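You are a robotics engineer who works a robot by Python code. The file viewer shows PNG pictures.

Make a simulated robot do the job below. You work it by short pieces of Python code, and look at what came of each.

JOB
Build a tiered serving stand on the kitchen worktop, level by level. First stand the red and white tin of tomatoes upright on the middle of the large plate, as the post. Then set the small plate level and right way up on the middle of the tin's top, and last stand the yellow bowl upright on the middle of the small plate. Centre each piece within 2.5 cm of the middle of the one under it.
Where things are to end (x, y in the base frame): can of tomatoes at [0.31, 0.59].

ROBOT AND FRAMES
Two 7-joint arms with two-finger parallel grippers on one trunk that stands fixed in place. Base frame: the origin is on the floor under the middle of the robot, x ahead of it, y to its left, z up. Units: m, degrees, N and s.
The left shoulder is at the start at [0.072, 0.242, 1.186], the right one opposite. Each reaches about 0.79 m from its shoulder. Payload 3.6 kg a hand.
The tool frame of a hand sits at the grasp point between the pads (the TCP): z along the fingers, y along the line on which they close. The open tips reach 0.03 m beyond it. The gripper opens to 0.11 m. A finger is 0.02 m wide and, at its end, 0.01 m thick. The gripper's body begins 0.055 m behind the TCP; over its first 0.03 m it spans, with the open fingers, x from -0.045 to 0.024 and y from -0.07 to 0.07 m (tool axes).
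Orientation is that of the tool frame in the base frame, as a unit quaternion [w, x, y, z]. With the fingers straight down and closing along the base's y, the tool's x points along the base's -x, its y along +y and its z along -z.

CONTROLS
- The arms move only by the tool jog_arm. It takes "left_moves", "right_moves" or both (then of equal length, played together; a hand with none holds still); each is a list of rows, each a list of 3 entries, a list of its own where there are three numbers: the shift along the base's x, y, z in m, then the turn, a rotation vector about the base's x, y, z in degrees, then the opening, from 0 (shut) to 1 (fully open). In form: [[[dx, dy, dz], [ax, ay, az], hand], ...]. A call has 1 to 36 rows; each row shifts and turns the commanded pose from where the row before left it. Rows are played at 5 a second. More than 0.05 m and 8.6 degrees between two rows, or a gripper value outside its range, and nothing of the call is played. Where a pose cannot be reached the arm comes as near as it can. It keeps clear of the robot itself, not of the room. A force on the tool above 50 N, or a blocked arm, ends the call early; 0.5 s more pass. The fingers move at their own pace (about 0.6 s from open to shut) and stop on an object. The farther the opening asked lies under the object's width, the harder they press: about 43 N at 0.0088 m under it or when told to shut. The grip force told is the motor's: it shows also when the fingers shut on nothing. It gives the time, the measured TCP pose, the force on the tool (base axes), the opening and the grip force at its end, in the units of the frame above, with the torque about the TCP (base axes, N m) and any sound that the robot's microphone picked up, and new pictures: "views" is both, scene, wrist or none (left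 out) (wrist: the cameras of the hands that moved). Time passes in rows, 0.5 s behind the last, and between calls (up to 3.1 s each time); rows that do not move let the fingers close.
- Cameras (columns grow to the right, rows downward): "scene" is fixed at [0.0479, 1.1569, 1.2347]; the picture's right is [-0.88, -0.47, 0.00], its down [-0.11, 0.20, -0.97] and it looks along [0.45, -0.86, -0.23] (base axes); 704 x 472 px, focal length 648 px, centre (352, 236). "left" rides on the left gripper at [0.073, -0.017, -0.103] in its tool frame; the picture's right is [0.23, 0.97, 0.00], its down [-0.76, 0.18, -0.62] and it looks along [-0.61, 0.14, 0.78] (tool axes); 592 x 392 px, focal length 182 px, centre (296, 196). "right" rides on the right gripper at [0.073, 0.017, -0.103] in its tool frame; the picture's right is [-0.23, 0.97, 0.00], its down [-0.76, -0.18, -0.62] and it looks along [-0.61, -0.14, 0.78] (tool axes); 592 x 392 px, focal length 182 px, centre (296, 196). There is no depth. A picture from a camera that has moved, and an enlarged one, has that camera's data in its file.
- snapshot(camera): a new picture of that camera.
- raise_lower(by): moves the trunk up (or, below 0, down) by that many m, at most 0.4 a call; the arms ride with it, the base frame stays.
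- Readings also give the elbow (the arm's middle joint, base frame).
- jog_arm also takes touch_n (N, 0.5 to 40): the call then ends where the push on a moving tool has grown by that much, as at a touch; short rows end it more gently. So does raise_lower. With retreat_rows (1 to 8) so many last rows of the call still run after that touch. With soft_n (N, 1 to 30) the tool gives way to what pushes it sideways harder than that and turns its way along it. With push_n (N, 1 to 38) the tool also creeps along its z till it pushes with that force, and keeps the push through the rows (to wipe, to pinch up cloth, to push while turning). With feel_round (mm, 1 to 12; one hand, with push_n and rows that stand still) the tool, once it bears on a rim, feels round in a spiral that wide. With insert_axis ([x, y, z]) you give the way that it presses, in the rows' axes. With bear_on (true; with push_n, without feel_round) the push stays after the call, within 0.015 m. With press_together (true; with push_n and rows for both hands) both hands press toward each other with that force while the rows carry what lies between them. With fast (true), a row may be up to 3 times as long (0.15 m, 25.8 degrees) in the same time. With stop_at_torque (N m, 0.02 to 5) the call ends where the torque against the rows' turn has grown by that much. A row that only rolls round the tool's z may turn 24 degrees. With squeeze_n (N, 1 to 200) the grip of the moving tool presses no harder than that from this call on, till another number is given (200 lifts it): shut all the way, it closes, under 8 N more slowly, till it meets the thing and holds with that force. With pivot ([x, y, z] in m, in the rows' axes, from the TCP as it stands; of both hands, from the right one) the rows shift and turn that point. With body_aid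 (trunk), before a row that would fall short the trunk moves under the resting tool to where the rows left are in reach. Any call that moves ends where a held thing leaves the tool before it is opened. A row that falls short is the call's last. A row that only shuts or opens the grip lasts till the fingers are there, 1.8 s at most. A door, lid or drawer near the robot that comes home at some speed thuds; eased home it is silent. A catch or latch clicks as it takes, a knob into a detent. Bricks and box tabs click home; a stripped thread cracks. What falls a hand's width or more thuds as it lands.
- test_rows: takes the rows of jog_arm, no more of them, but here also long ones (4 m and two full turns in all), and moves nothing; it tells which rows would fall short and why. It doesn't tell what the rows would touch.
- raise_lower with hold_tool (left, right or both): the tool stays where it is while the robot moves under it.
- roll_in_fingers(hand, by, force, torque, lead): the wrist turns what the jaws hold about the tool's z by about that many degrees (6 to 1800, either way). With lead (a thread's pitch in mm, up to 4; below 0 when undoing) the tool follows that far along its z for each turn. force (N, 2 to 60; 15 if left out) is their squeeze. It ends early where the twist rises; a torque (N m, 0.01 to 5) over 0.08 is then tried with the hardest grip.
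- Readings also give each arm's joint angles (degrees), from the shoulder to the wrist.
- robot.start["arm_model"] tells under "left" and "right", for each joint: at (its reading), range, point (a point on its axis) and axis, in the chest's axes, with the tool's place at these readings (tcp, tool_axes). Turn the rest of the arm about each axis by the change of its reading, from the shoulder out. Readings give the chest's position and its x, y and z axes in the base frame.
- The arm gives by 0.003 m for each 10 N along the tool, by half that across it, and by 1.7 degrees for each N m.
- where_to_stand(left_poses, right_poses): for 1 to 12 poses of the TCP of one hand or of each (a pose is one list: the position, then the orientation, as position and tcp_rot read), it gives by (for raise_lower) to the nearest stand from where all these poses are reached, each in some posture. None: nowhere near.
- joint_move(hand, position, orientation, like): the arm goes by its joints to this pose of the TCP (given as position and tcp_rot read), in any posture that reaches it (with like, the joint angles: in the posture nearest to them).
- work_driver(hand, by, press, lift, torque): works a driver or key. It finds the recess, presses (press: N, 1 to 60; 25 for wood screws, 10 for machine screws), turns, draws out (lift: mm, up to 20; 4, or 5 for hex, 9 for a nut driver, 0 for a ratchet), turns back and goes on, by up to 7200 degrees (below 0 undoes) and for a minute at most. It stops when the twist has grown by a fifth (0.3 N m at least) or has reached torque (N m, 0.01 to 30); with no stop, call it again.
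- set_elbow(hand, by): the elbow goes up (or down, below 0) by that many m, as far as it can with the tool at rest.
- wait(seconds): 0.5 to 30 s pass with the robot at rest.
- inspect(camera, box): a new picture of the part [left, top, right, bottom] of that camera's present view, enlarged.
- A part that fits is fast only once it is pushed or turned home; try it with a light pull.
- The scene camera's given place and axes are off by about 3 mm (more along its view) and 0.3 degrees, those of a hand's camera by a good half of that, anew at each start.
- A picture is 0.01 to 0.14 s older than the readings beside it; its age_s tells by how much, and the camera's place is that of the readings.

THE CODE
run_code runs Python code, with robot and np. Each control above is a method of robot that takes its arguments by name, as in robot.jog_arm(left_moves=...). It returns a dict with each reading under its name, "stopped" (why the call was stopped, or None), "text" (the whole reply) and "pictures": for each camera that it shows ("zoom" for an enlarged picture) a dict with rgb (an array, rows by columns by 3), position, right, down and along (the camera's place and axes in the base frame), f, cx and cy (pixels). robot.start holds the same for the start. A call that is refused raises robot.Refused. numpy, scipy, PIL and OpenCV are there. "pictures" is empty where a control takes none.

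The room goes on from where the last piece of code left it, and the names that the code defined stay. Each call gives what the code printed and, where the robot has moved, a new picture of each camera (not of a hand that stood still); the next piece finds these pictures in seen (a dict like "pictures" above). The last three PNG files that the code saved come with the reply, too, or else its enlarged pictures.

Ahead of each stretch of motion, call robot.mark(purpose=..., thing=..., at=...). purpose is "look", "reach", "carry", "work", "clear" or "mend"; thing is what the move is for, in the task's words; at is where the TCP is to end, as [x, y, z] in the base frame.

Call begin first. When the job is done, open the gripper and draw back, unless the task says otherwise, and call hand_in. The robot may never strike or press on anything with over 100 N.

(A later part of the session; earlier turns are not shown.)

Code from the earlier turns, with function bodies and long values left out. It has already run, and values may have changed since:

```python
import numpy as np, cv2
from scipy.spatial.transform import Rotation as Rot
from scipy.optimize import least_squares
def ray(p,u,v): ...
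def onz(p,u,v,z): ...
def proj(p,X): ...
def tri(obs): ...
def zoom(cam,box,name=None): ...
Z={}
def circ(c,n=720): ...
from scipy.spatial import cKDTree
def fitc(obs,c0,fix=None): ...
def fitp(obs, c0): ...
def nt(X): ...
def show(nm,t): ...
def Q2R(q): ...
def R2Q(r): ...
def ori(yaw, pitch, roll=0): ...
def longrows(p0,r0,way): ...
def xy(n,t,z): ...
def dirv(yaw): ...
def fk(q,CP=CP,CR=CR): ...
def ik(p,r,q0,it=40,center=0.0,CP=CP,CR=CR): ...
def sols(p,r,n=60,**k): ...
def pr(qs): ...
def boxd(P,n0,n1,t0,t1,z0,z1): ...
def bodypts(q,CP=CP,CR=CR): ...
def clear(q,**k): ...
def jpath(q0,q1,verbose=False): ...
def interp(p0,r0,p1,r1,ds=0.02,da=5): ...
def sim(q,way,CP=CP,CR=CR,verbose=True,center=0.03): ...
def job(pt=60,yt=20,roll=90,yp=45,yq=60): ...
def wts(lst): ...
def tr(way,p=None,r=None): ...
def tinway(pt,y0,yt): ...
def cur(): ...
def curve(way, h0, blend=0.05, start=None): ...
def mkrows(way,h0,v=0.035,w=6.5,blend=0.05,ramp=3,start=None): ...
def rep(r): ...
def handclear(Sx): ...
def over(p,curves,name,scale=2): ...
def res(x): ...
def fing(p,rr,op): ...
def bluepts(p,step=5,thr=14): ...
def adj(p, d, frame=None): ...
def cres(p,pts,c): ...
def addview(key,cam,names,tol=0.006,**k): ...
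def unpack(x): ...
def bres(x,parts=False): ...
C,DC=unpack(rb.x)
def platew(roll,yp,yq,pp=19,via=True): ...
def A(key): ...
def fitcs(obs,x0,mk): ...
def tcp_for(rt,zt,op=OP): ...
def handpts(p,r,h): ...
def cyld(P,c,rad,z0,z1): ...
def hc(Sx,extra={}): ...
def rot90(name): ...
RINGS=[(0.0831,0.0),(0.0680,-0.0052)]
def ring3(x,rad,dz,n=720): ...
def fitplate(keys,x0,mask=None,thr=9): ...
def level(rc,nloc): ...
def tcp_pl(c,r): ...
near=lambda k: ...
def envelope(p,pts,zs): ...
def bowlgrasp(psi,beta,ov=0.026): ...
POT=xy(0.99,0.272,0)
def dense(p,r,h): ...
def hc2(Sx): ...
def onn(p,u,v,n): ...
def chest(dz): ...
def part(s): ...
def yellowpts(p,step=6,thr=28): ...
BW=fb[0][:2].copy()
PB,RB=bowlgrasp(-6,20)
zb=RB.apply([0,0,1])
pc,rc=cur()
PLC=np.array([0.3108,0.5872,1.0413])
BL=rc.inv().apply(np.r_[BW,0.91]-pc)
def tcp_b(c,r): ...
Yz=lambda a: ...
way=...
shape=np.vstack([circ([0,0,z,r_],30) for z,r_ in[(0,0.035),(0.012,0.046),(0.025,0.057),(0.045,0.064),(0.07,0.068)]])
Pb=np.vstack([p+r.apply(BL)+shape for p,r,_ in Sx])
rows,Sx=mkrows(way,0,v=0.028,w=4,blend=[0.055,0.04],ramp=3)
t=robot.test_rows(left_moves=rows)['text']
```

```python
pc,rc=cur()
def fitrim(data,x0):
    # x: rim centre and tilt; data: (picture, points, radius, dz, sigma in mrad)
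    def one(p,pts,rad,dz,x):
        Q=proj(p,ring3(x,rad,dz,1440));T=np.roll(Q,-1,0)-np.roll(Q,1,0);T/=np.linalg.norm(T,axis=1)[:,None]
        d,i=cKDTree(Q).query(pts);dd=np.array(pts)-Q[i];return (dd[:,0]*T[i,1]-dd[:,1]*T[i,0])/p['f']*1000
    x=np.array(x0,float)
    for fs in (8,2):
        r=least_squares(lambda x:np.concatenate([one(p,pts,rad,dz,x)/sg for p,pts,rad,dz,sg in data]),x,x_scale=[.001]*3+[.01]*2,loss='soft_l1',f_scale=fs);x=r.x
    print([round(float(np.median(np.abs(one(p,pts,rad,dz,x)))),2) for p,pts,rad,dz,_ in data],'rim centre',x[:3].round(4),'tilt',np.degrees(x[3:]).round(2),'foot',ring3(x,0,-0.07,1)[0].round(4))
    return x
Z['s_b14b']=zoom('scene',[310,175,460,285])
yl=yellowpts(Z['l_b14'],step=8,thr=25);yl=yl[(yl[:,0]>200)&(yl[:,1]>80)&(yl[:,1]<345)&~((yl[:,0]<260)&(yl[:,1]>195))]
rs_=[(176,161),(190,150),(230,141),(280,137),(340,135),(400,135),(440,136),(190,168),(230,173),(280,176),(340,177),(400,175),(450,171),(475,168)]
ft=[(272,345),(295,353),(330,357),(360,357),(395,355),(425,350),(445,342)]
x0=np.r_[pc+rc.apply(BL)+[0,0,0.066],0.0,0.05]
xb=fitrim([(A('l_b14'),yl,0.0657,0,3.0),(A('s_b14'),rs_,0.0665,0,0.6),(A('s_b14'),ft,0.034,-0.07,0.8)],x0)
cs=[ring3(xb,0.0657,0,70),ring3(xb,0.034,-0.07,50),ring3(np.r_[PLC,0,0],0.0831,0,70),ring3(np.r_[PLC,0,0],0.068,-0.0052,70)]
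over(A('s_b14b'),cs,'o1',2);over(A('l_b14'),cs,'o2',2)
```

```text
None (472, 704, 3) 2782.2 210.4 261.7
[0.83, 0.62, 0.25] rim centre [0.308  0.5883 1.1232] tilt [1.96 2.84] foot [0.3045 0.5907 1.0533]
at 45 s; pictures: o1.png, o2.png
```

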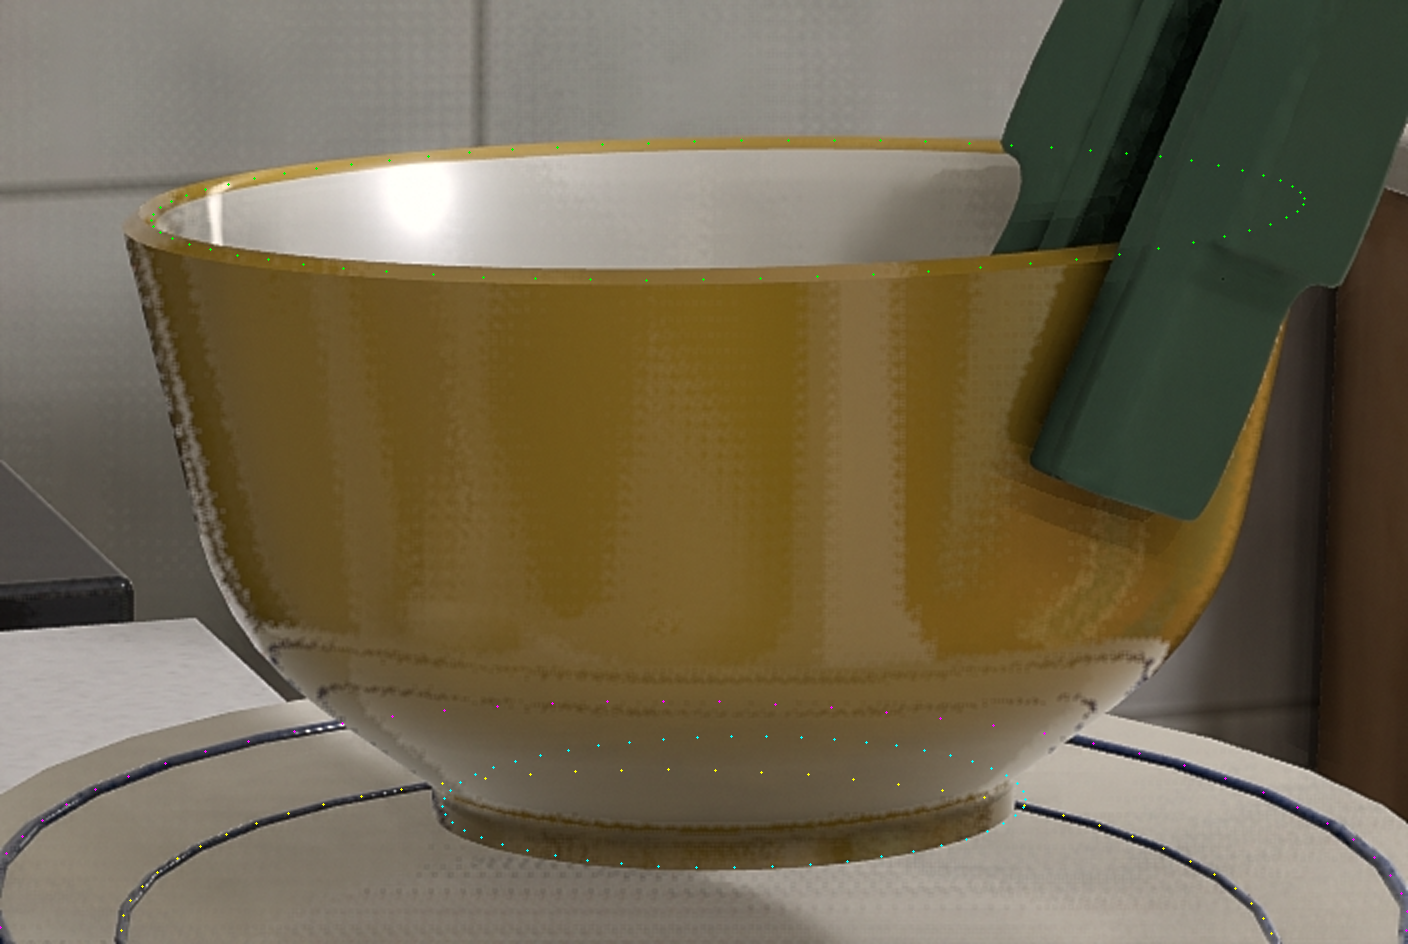

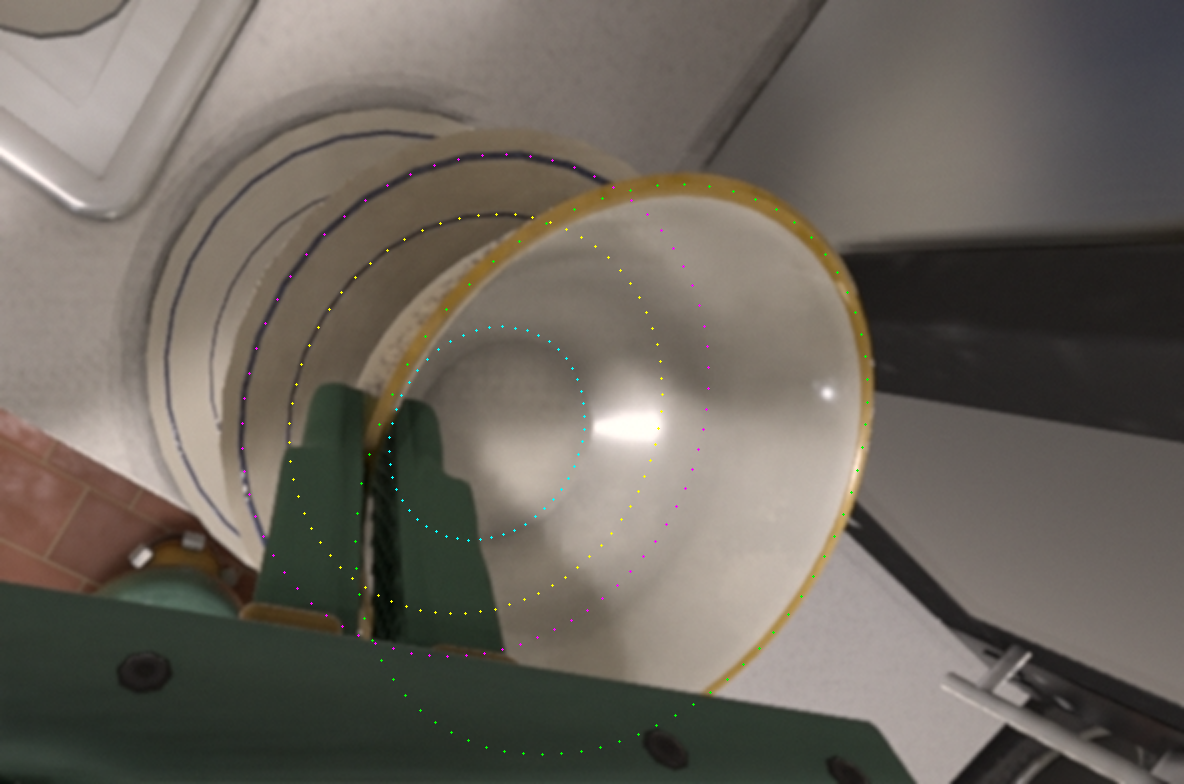

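```python
foot=ring3(xb,0,-0.07,1)[0]+[0.0005,0,0]
BL=rc.inv().apply(foot-pc);BN=rc.inv().apply(Rot.from_rotvec([xb[3],xb[4],0]).apply([0,0,1]))
RLb=level(rc,BN)
tgt=tcp_b([0.3114,0.587,1.038],RLb)
d=(tgt-pc)/4;w=np.degrees((RLb*rc.inv()).as_rotvec())/4
rows=[[d.tolist(),w.tolist(),0]]*4+[[[0,0,-0.003],[0,0,0],0]]+[[[0,0,-0.0015],[0,0,0],0]]*7
print(tgt-pc,w*4,robot.test_rows(left_moves=rows)['text'])
robot.mark(purpose='carry',thing='yellow bowl',at=(tgt-[0,0,0.008]).tolist())
r=rep(robot.jog_arm(left_moves=rows,touch_n=2.5))
pc,rc=cur();print('foot pred',pc+rc.apply(BL),rc.apply(BN))
Z['s_b15']=zoom('scene',[280,170,490,330]);Z['l_b15']=zoom('left',[230,50,480,260])
xq=np.r_[0.3114,0.587,1.100,0,0]
cs=[ring3(xq,0.0665,0,70),ring3(xq,0.034,-0.07,50),ring3(np.r_[PLC,0,0],0.0831,0,70),ring3(np.r_[PLC,0,0],0.068,-0.0052,70)]
over(A('s_b15'),cs,'o1',2);over(A('l_b15'),cs,'o2',2)
```

```text
[ 0.0026422  -0.00112039 -0.01889186] [-1.96032763e+00 -2.83593246e+00  3.77747851e-15] every row is in reach
stopped: stopped in row 10 (left hand): the force on the tool changed by as much as was asked; the commanded pose now lies on the row's line, as far along as the tool got | t 48.0
time_s: 48.0
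left_position: [0.2506, 0.6049, 1.1041]
left_tcp_rot: [0.009, 0.799, 0.566, 0.205]
left_ft_force: [0.1, -0.3, -1.3]
left_torque: [0.0, 0.1, 0.04]
left_opening: 0.0049
left_gripper_force: 42.6
left_joint angles: [-37.1, 56.1, 82.8, 120.2, 124.3, -138.2, -66.9]
left_elbow: [-0.0361, 0.517, 1.0968]
left joints allow a turn about the tool's z of: [120.0, -250.0]
trunk travel left (down, up): [-0.325, 0.438]
chest position: [0.046, 0.0002, 1.2118]
chest axes: [[0.992, -0.0001, -0.1266], [0.0, 1.0, -0.0003], [0.1266, 0.0003, 0.992]]
stopped in row 10 (left hand): the force on the tool changed by as much as was asked; the commanded pose now lies on the row's line, as far along as the tool got
foot pred [0.31233773 0.58635752 1.03085023] [-0.00493463 -0.0024363   0.99998486]
None (472, 704, 3) 1912.8 254.6 194.7
None (392, 592, 3) 338.9 185.9 272.5
at 48 s; pictures: scene, left, o1.png, o2.png
```

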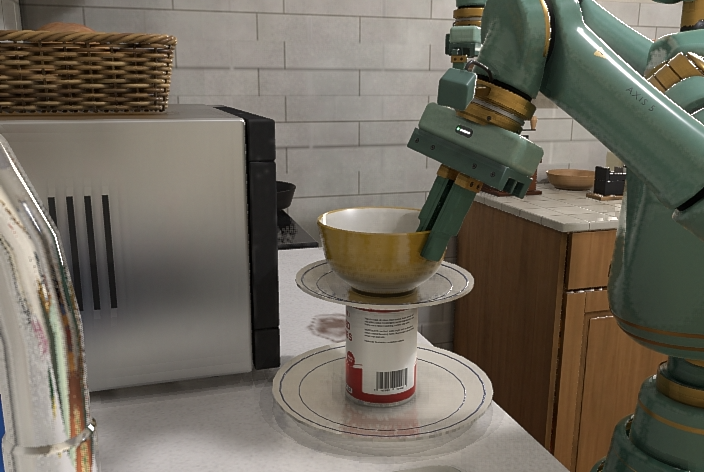

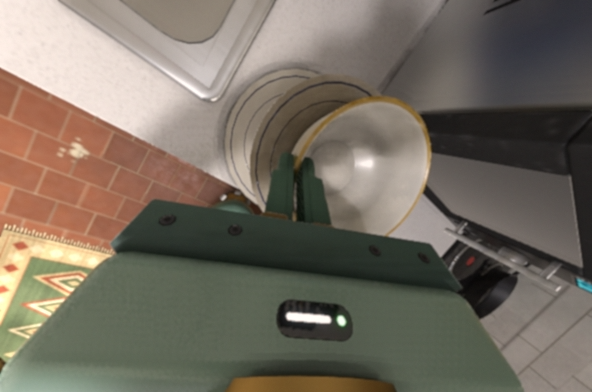

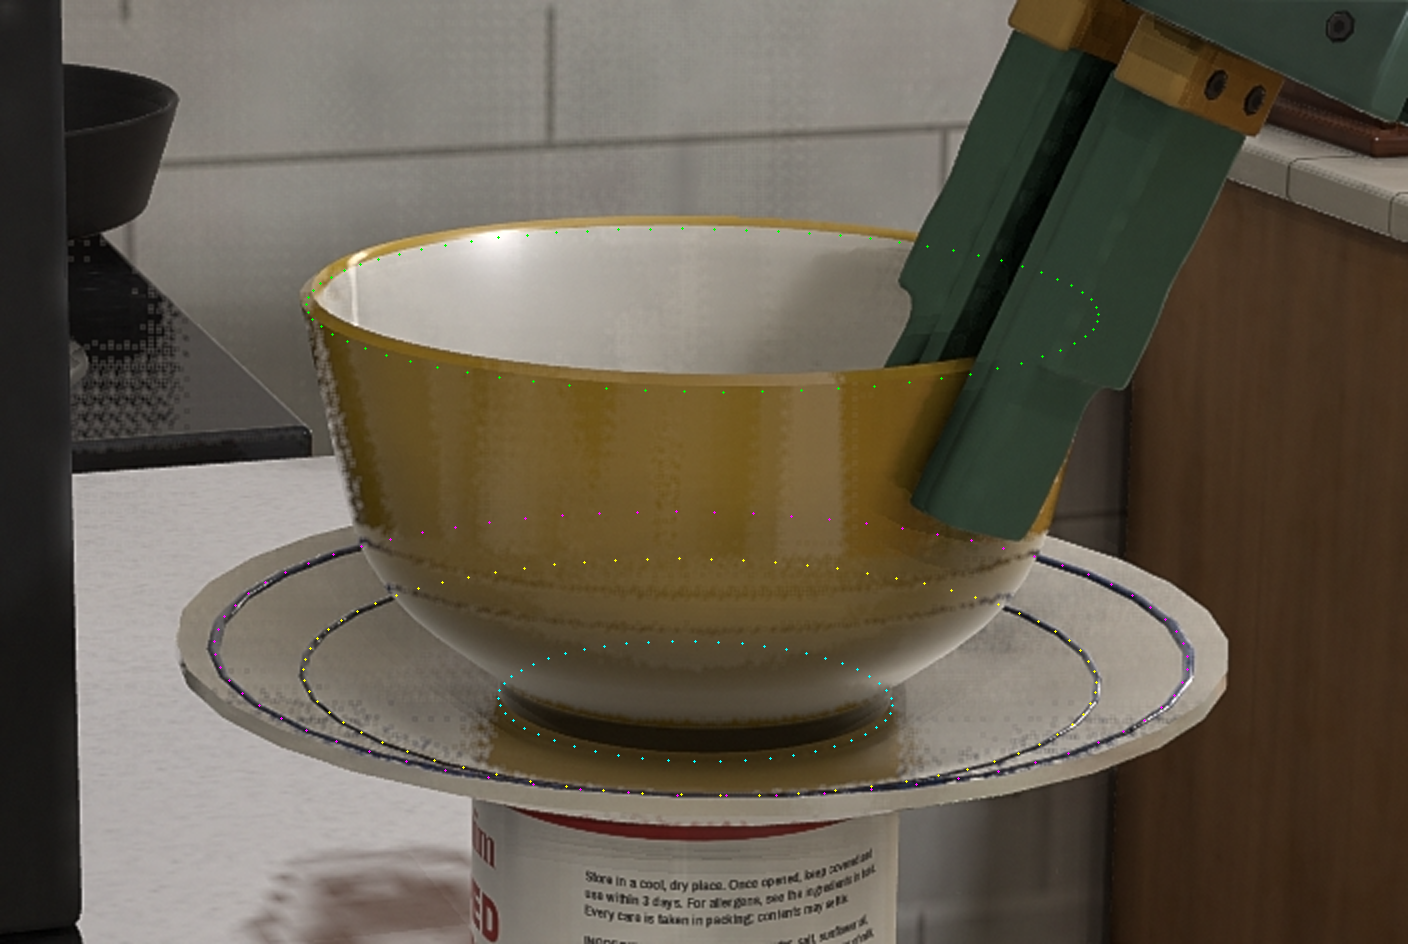

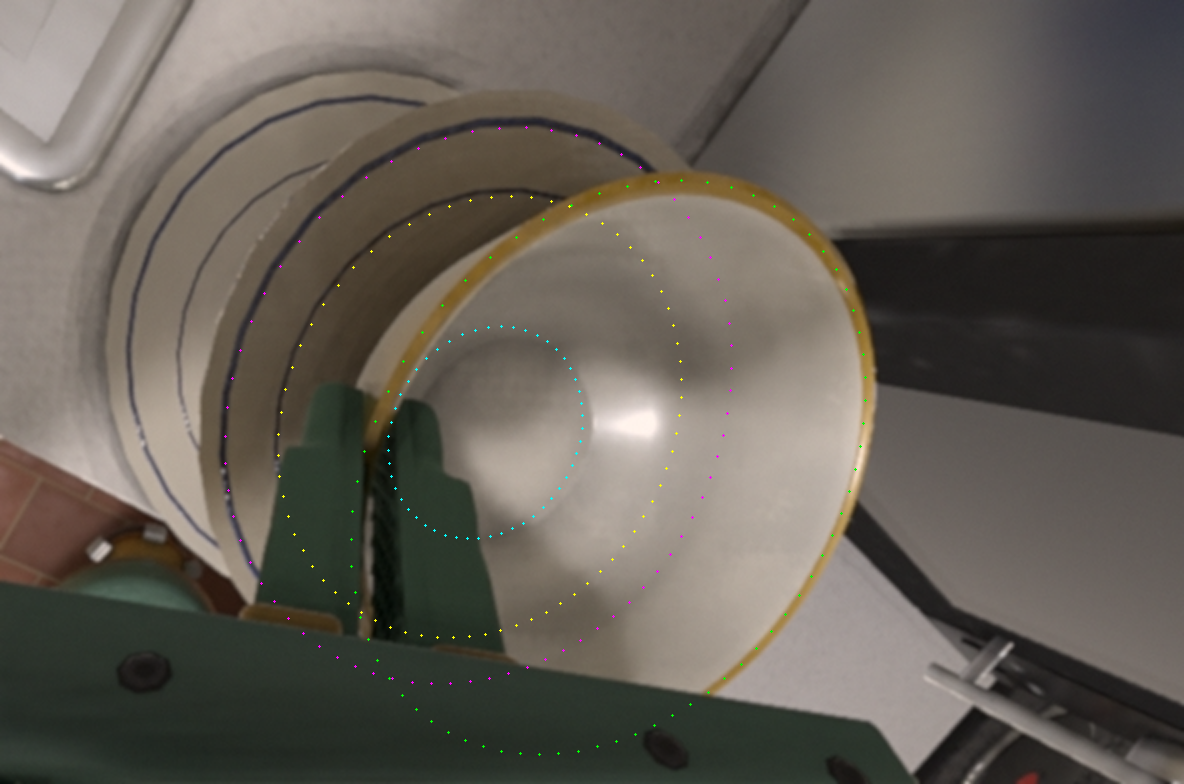

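```python
pc,rc=cur();zc=rc.apply([0,0,1])
end=pc+[-0.125,0.0,0.115]
rows,Sx=mkrows([(pc-0.062*zc,rc,0.27),(end,rc,1.0)],0.25,v=0.026,blend=0.02,ramp=2)
rows=[[[0,0,-0.0004],[0,0,0],0.25]]*1+[[[0,0,0],[0,0,0],0.25]]+rows
print(len(rows),[round(float(cyld(dense(*s),PLC,0.068,1.03,1.102).min()),3) for s in Sx])
t=robot.test_rows(left_moves=rows)['text'];print(t)
if t.startswith('every'):
    robot.mark(purpose='clear',thing='yellow bowl',at=end.tolist())
    r=rep(robot.jog_arm(left_moves=rows))
    Z['s_f']=zoom('scene',[255,185,510,455],'s_f')
```

```text
11 [0.0, 0.001, 0.024, 0.044, 0.059, 0.077, 0.095, 0.108, 0.115]
every row is in reach
stopped: None | t 50.9
time_s: 50.9
left_position: [0.1247, 0.605, 1.22]
left_tcp_rot: [0.009, 0.799, 0.564, 0.206]
left_ft_force: [0.6, -0.3, 0.1]
left_torque: [-0.01, 0.03, 0.01]
left_opening: 0.11
left_gripper_force: 0.0
left_joint angles: [-67.7, 49.7, 127.6, 114.8, 161.2, -154.9, -61.5]
left_elbow: [-0.1201, 0.496, 1.1785]
left joints allow a turn about the tool's z of: [110.0, -230.0]
trunk travel left (down, up): [-0.325, 0.438]
chest position: [0.0487, -0.0002, 1.2074]
chest axes: [[0.9914, -0.0001, -0.1309], [0.0, 1.0, -0.0004], [0.1309, 0.0004, 0.9914]]
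s_f (472, 704, 3) 1133.5 298.7 89.2
at 51 s; pictures: scene, left, s_f.png
```

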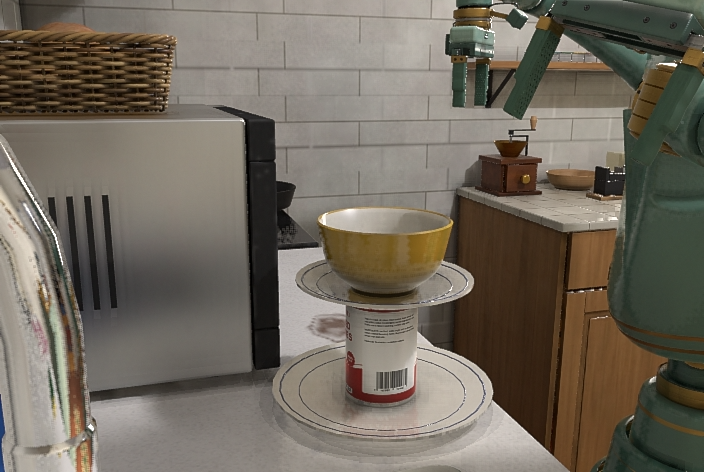

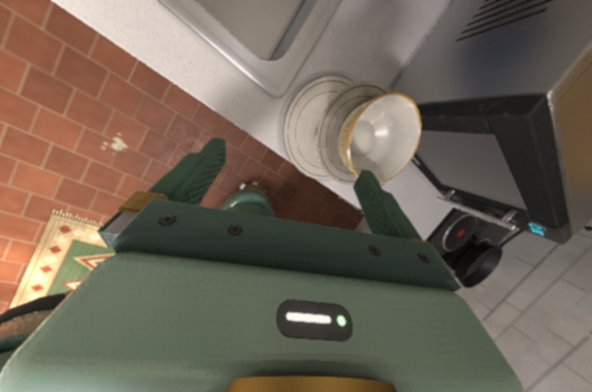

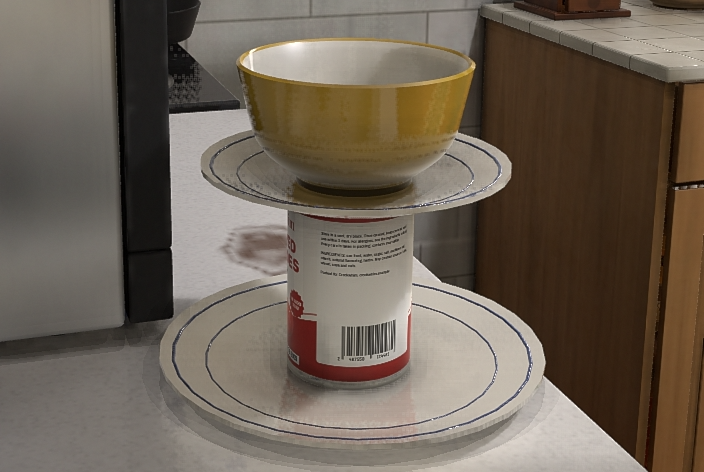

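```python
Z['l_f']=zoom('left',[270,65,440,195]);Z['s_f2']=zoom('scene',[280,190,490,330])
c_pred=PLC.copy()
print('small plate');xp=fitplate(['s_f2','l_f'],np.r_[c_pred,0,0],mask={k:(lambda pts,k=k:cKDTree(np.vstack([proj(A(k),ring3(np.r_[c_pred,0,0],*g_)) for g_ in RINGS])).query(pts)[0]<5) for k in('s_f2','l_f')})
xq=np.r_[0.3114,0.587,1.101,0,0]
yl=yellowpts(Z['l_f'],step=7,thr=22);yl=yl[cKDTree(proj(A('l_f'),ring3(xq,0.0657,0))).query(yl)[0]<6]
rf=[(238,63),(250,52),(290,43),(350,39),(410,44),(455,54),(474,66),(460,77),(420,85),(360,88),(300,84),(255,75)]
print('bowl');xb=fitrim([(A('l_f'),yl,0.0657,0,2.0),(A('s_f'),rf,0.0662,0,0.8)],xq)
cs=[ring3(xb,0.0657,0,60),ring3(xp,0.0831,0,70),circ([0.3127,0.5868,0.9146,0.0375],40),circ(C['bo'],80)]
over(A('s_f'),cs,'o1',2);over(A('l_f'),cs,'o2',2)
```

```text
None (392, 592, 3) 547.5 118.1 395.0
None (472, 704, 3) 2173.7 241.4 155.5
small plate
[(189, 0.14), (139, 0.31)] centre [0.3106 0.5875 1.0412] tilt deg [0.04 0.03]
bowl
[0.27, 0.7] rim centre [0.3117 0.5864 1.101 ] tilt [-0.21 -0.58] foot [0.3124 0.5862 1.031 ]
at 51 s; pictures: o1.png, o2.png
```

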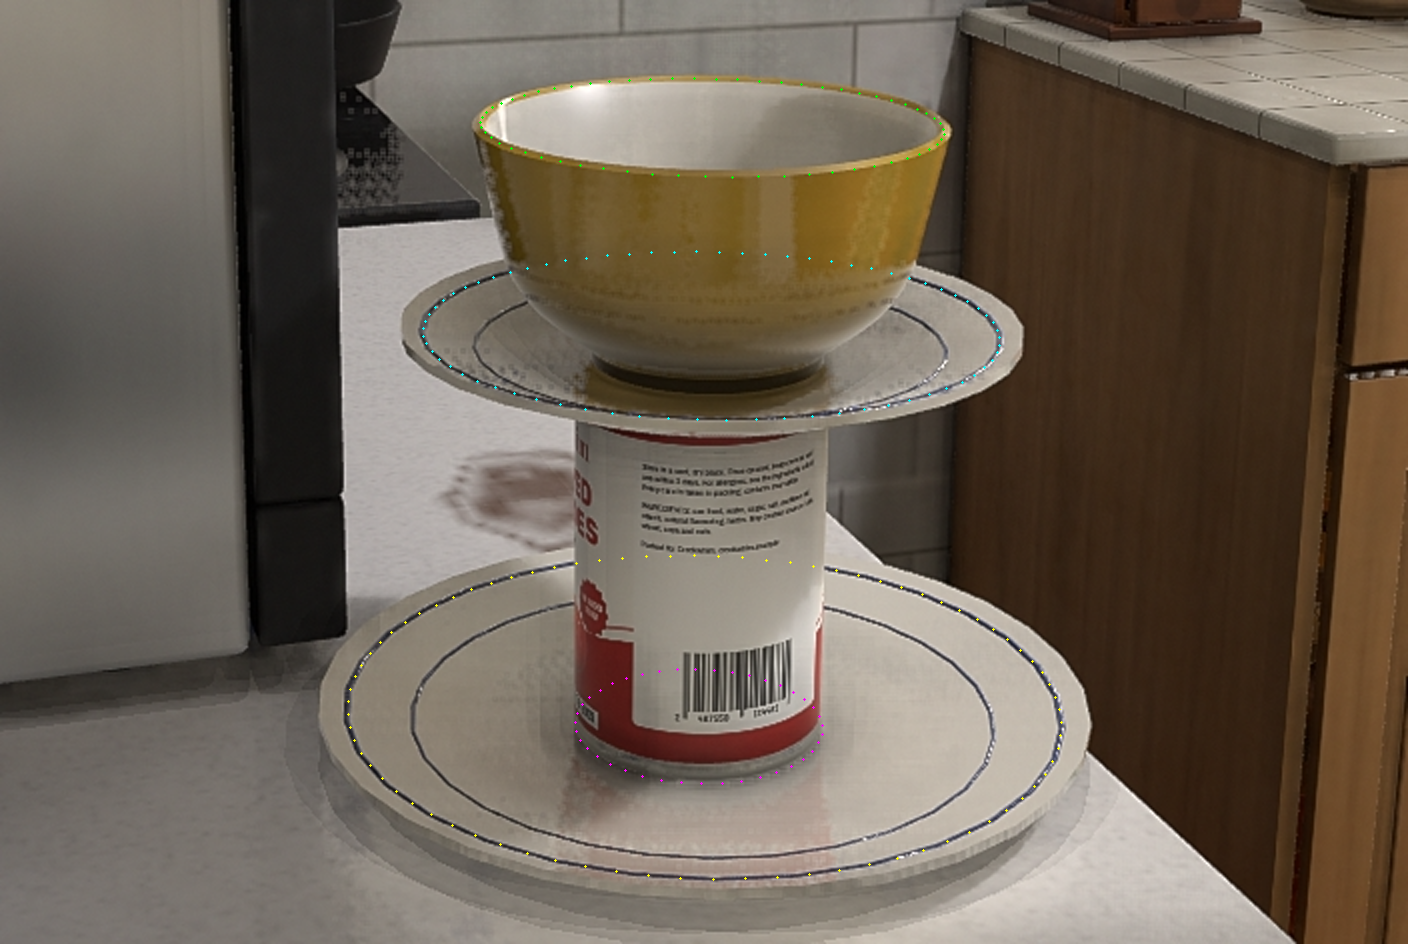

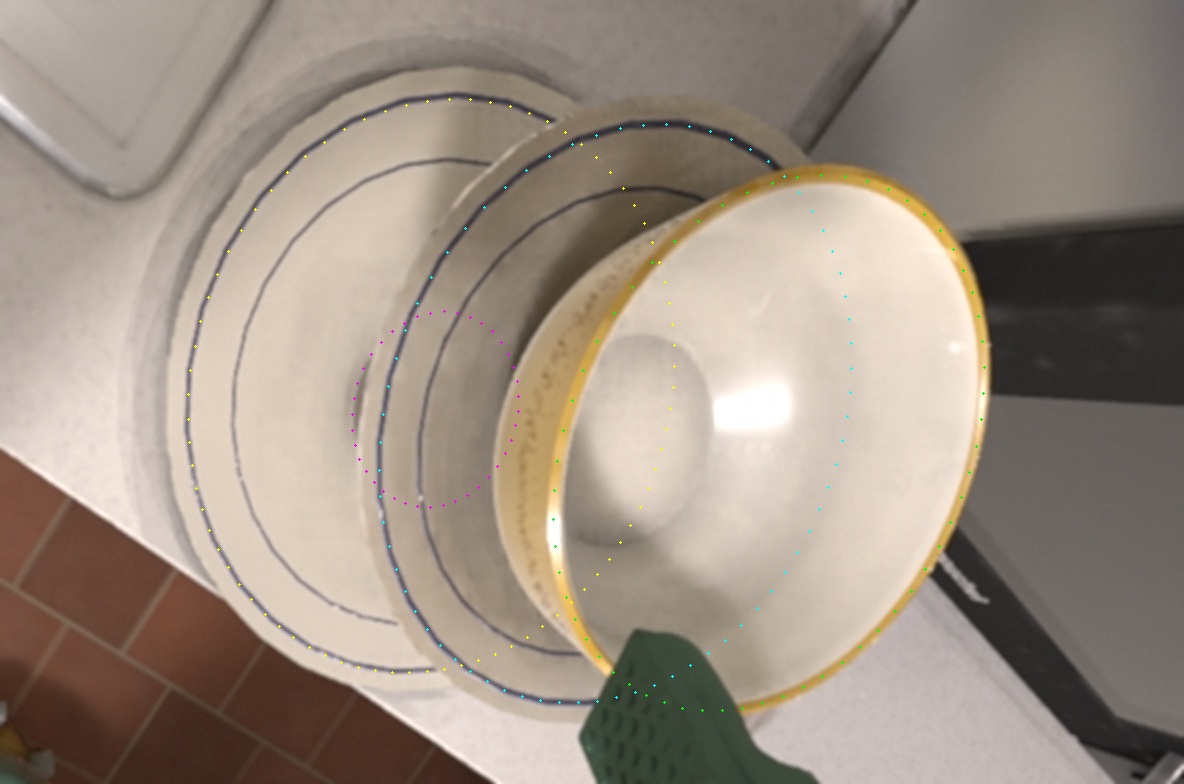

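Request:
hand_in()

```text
Handed in.
```

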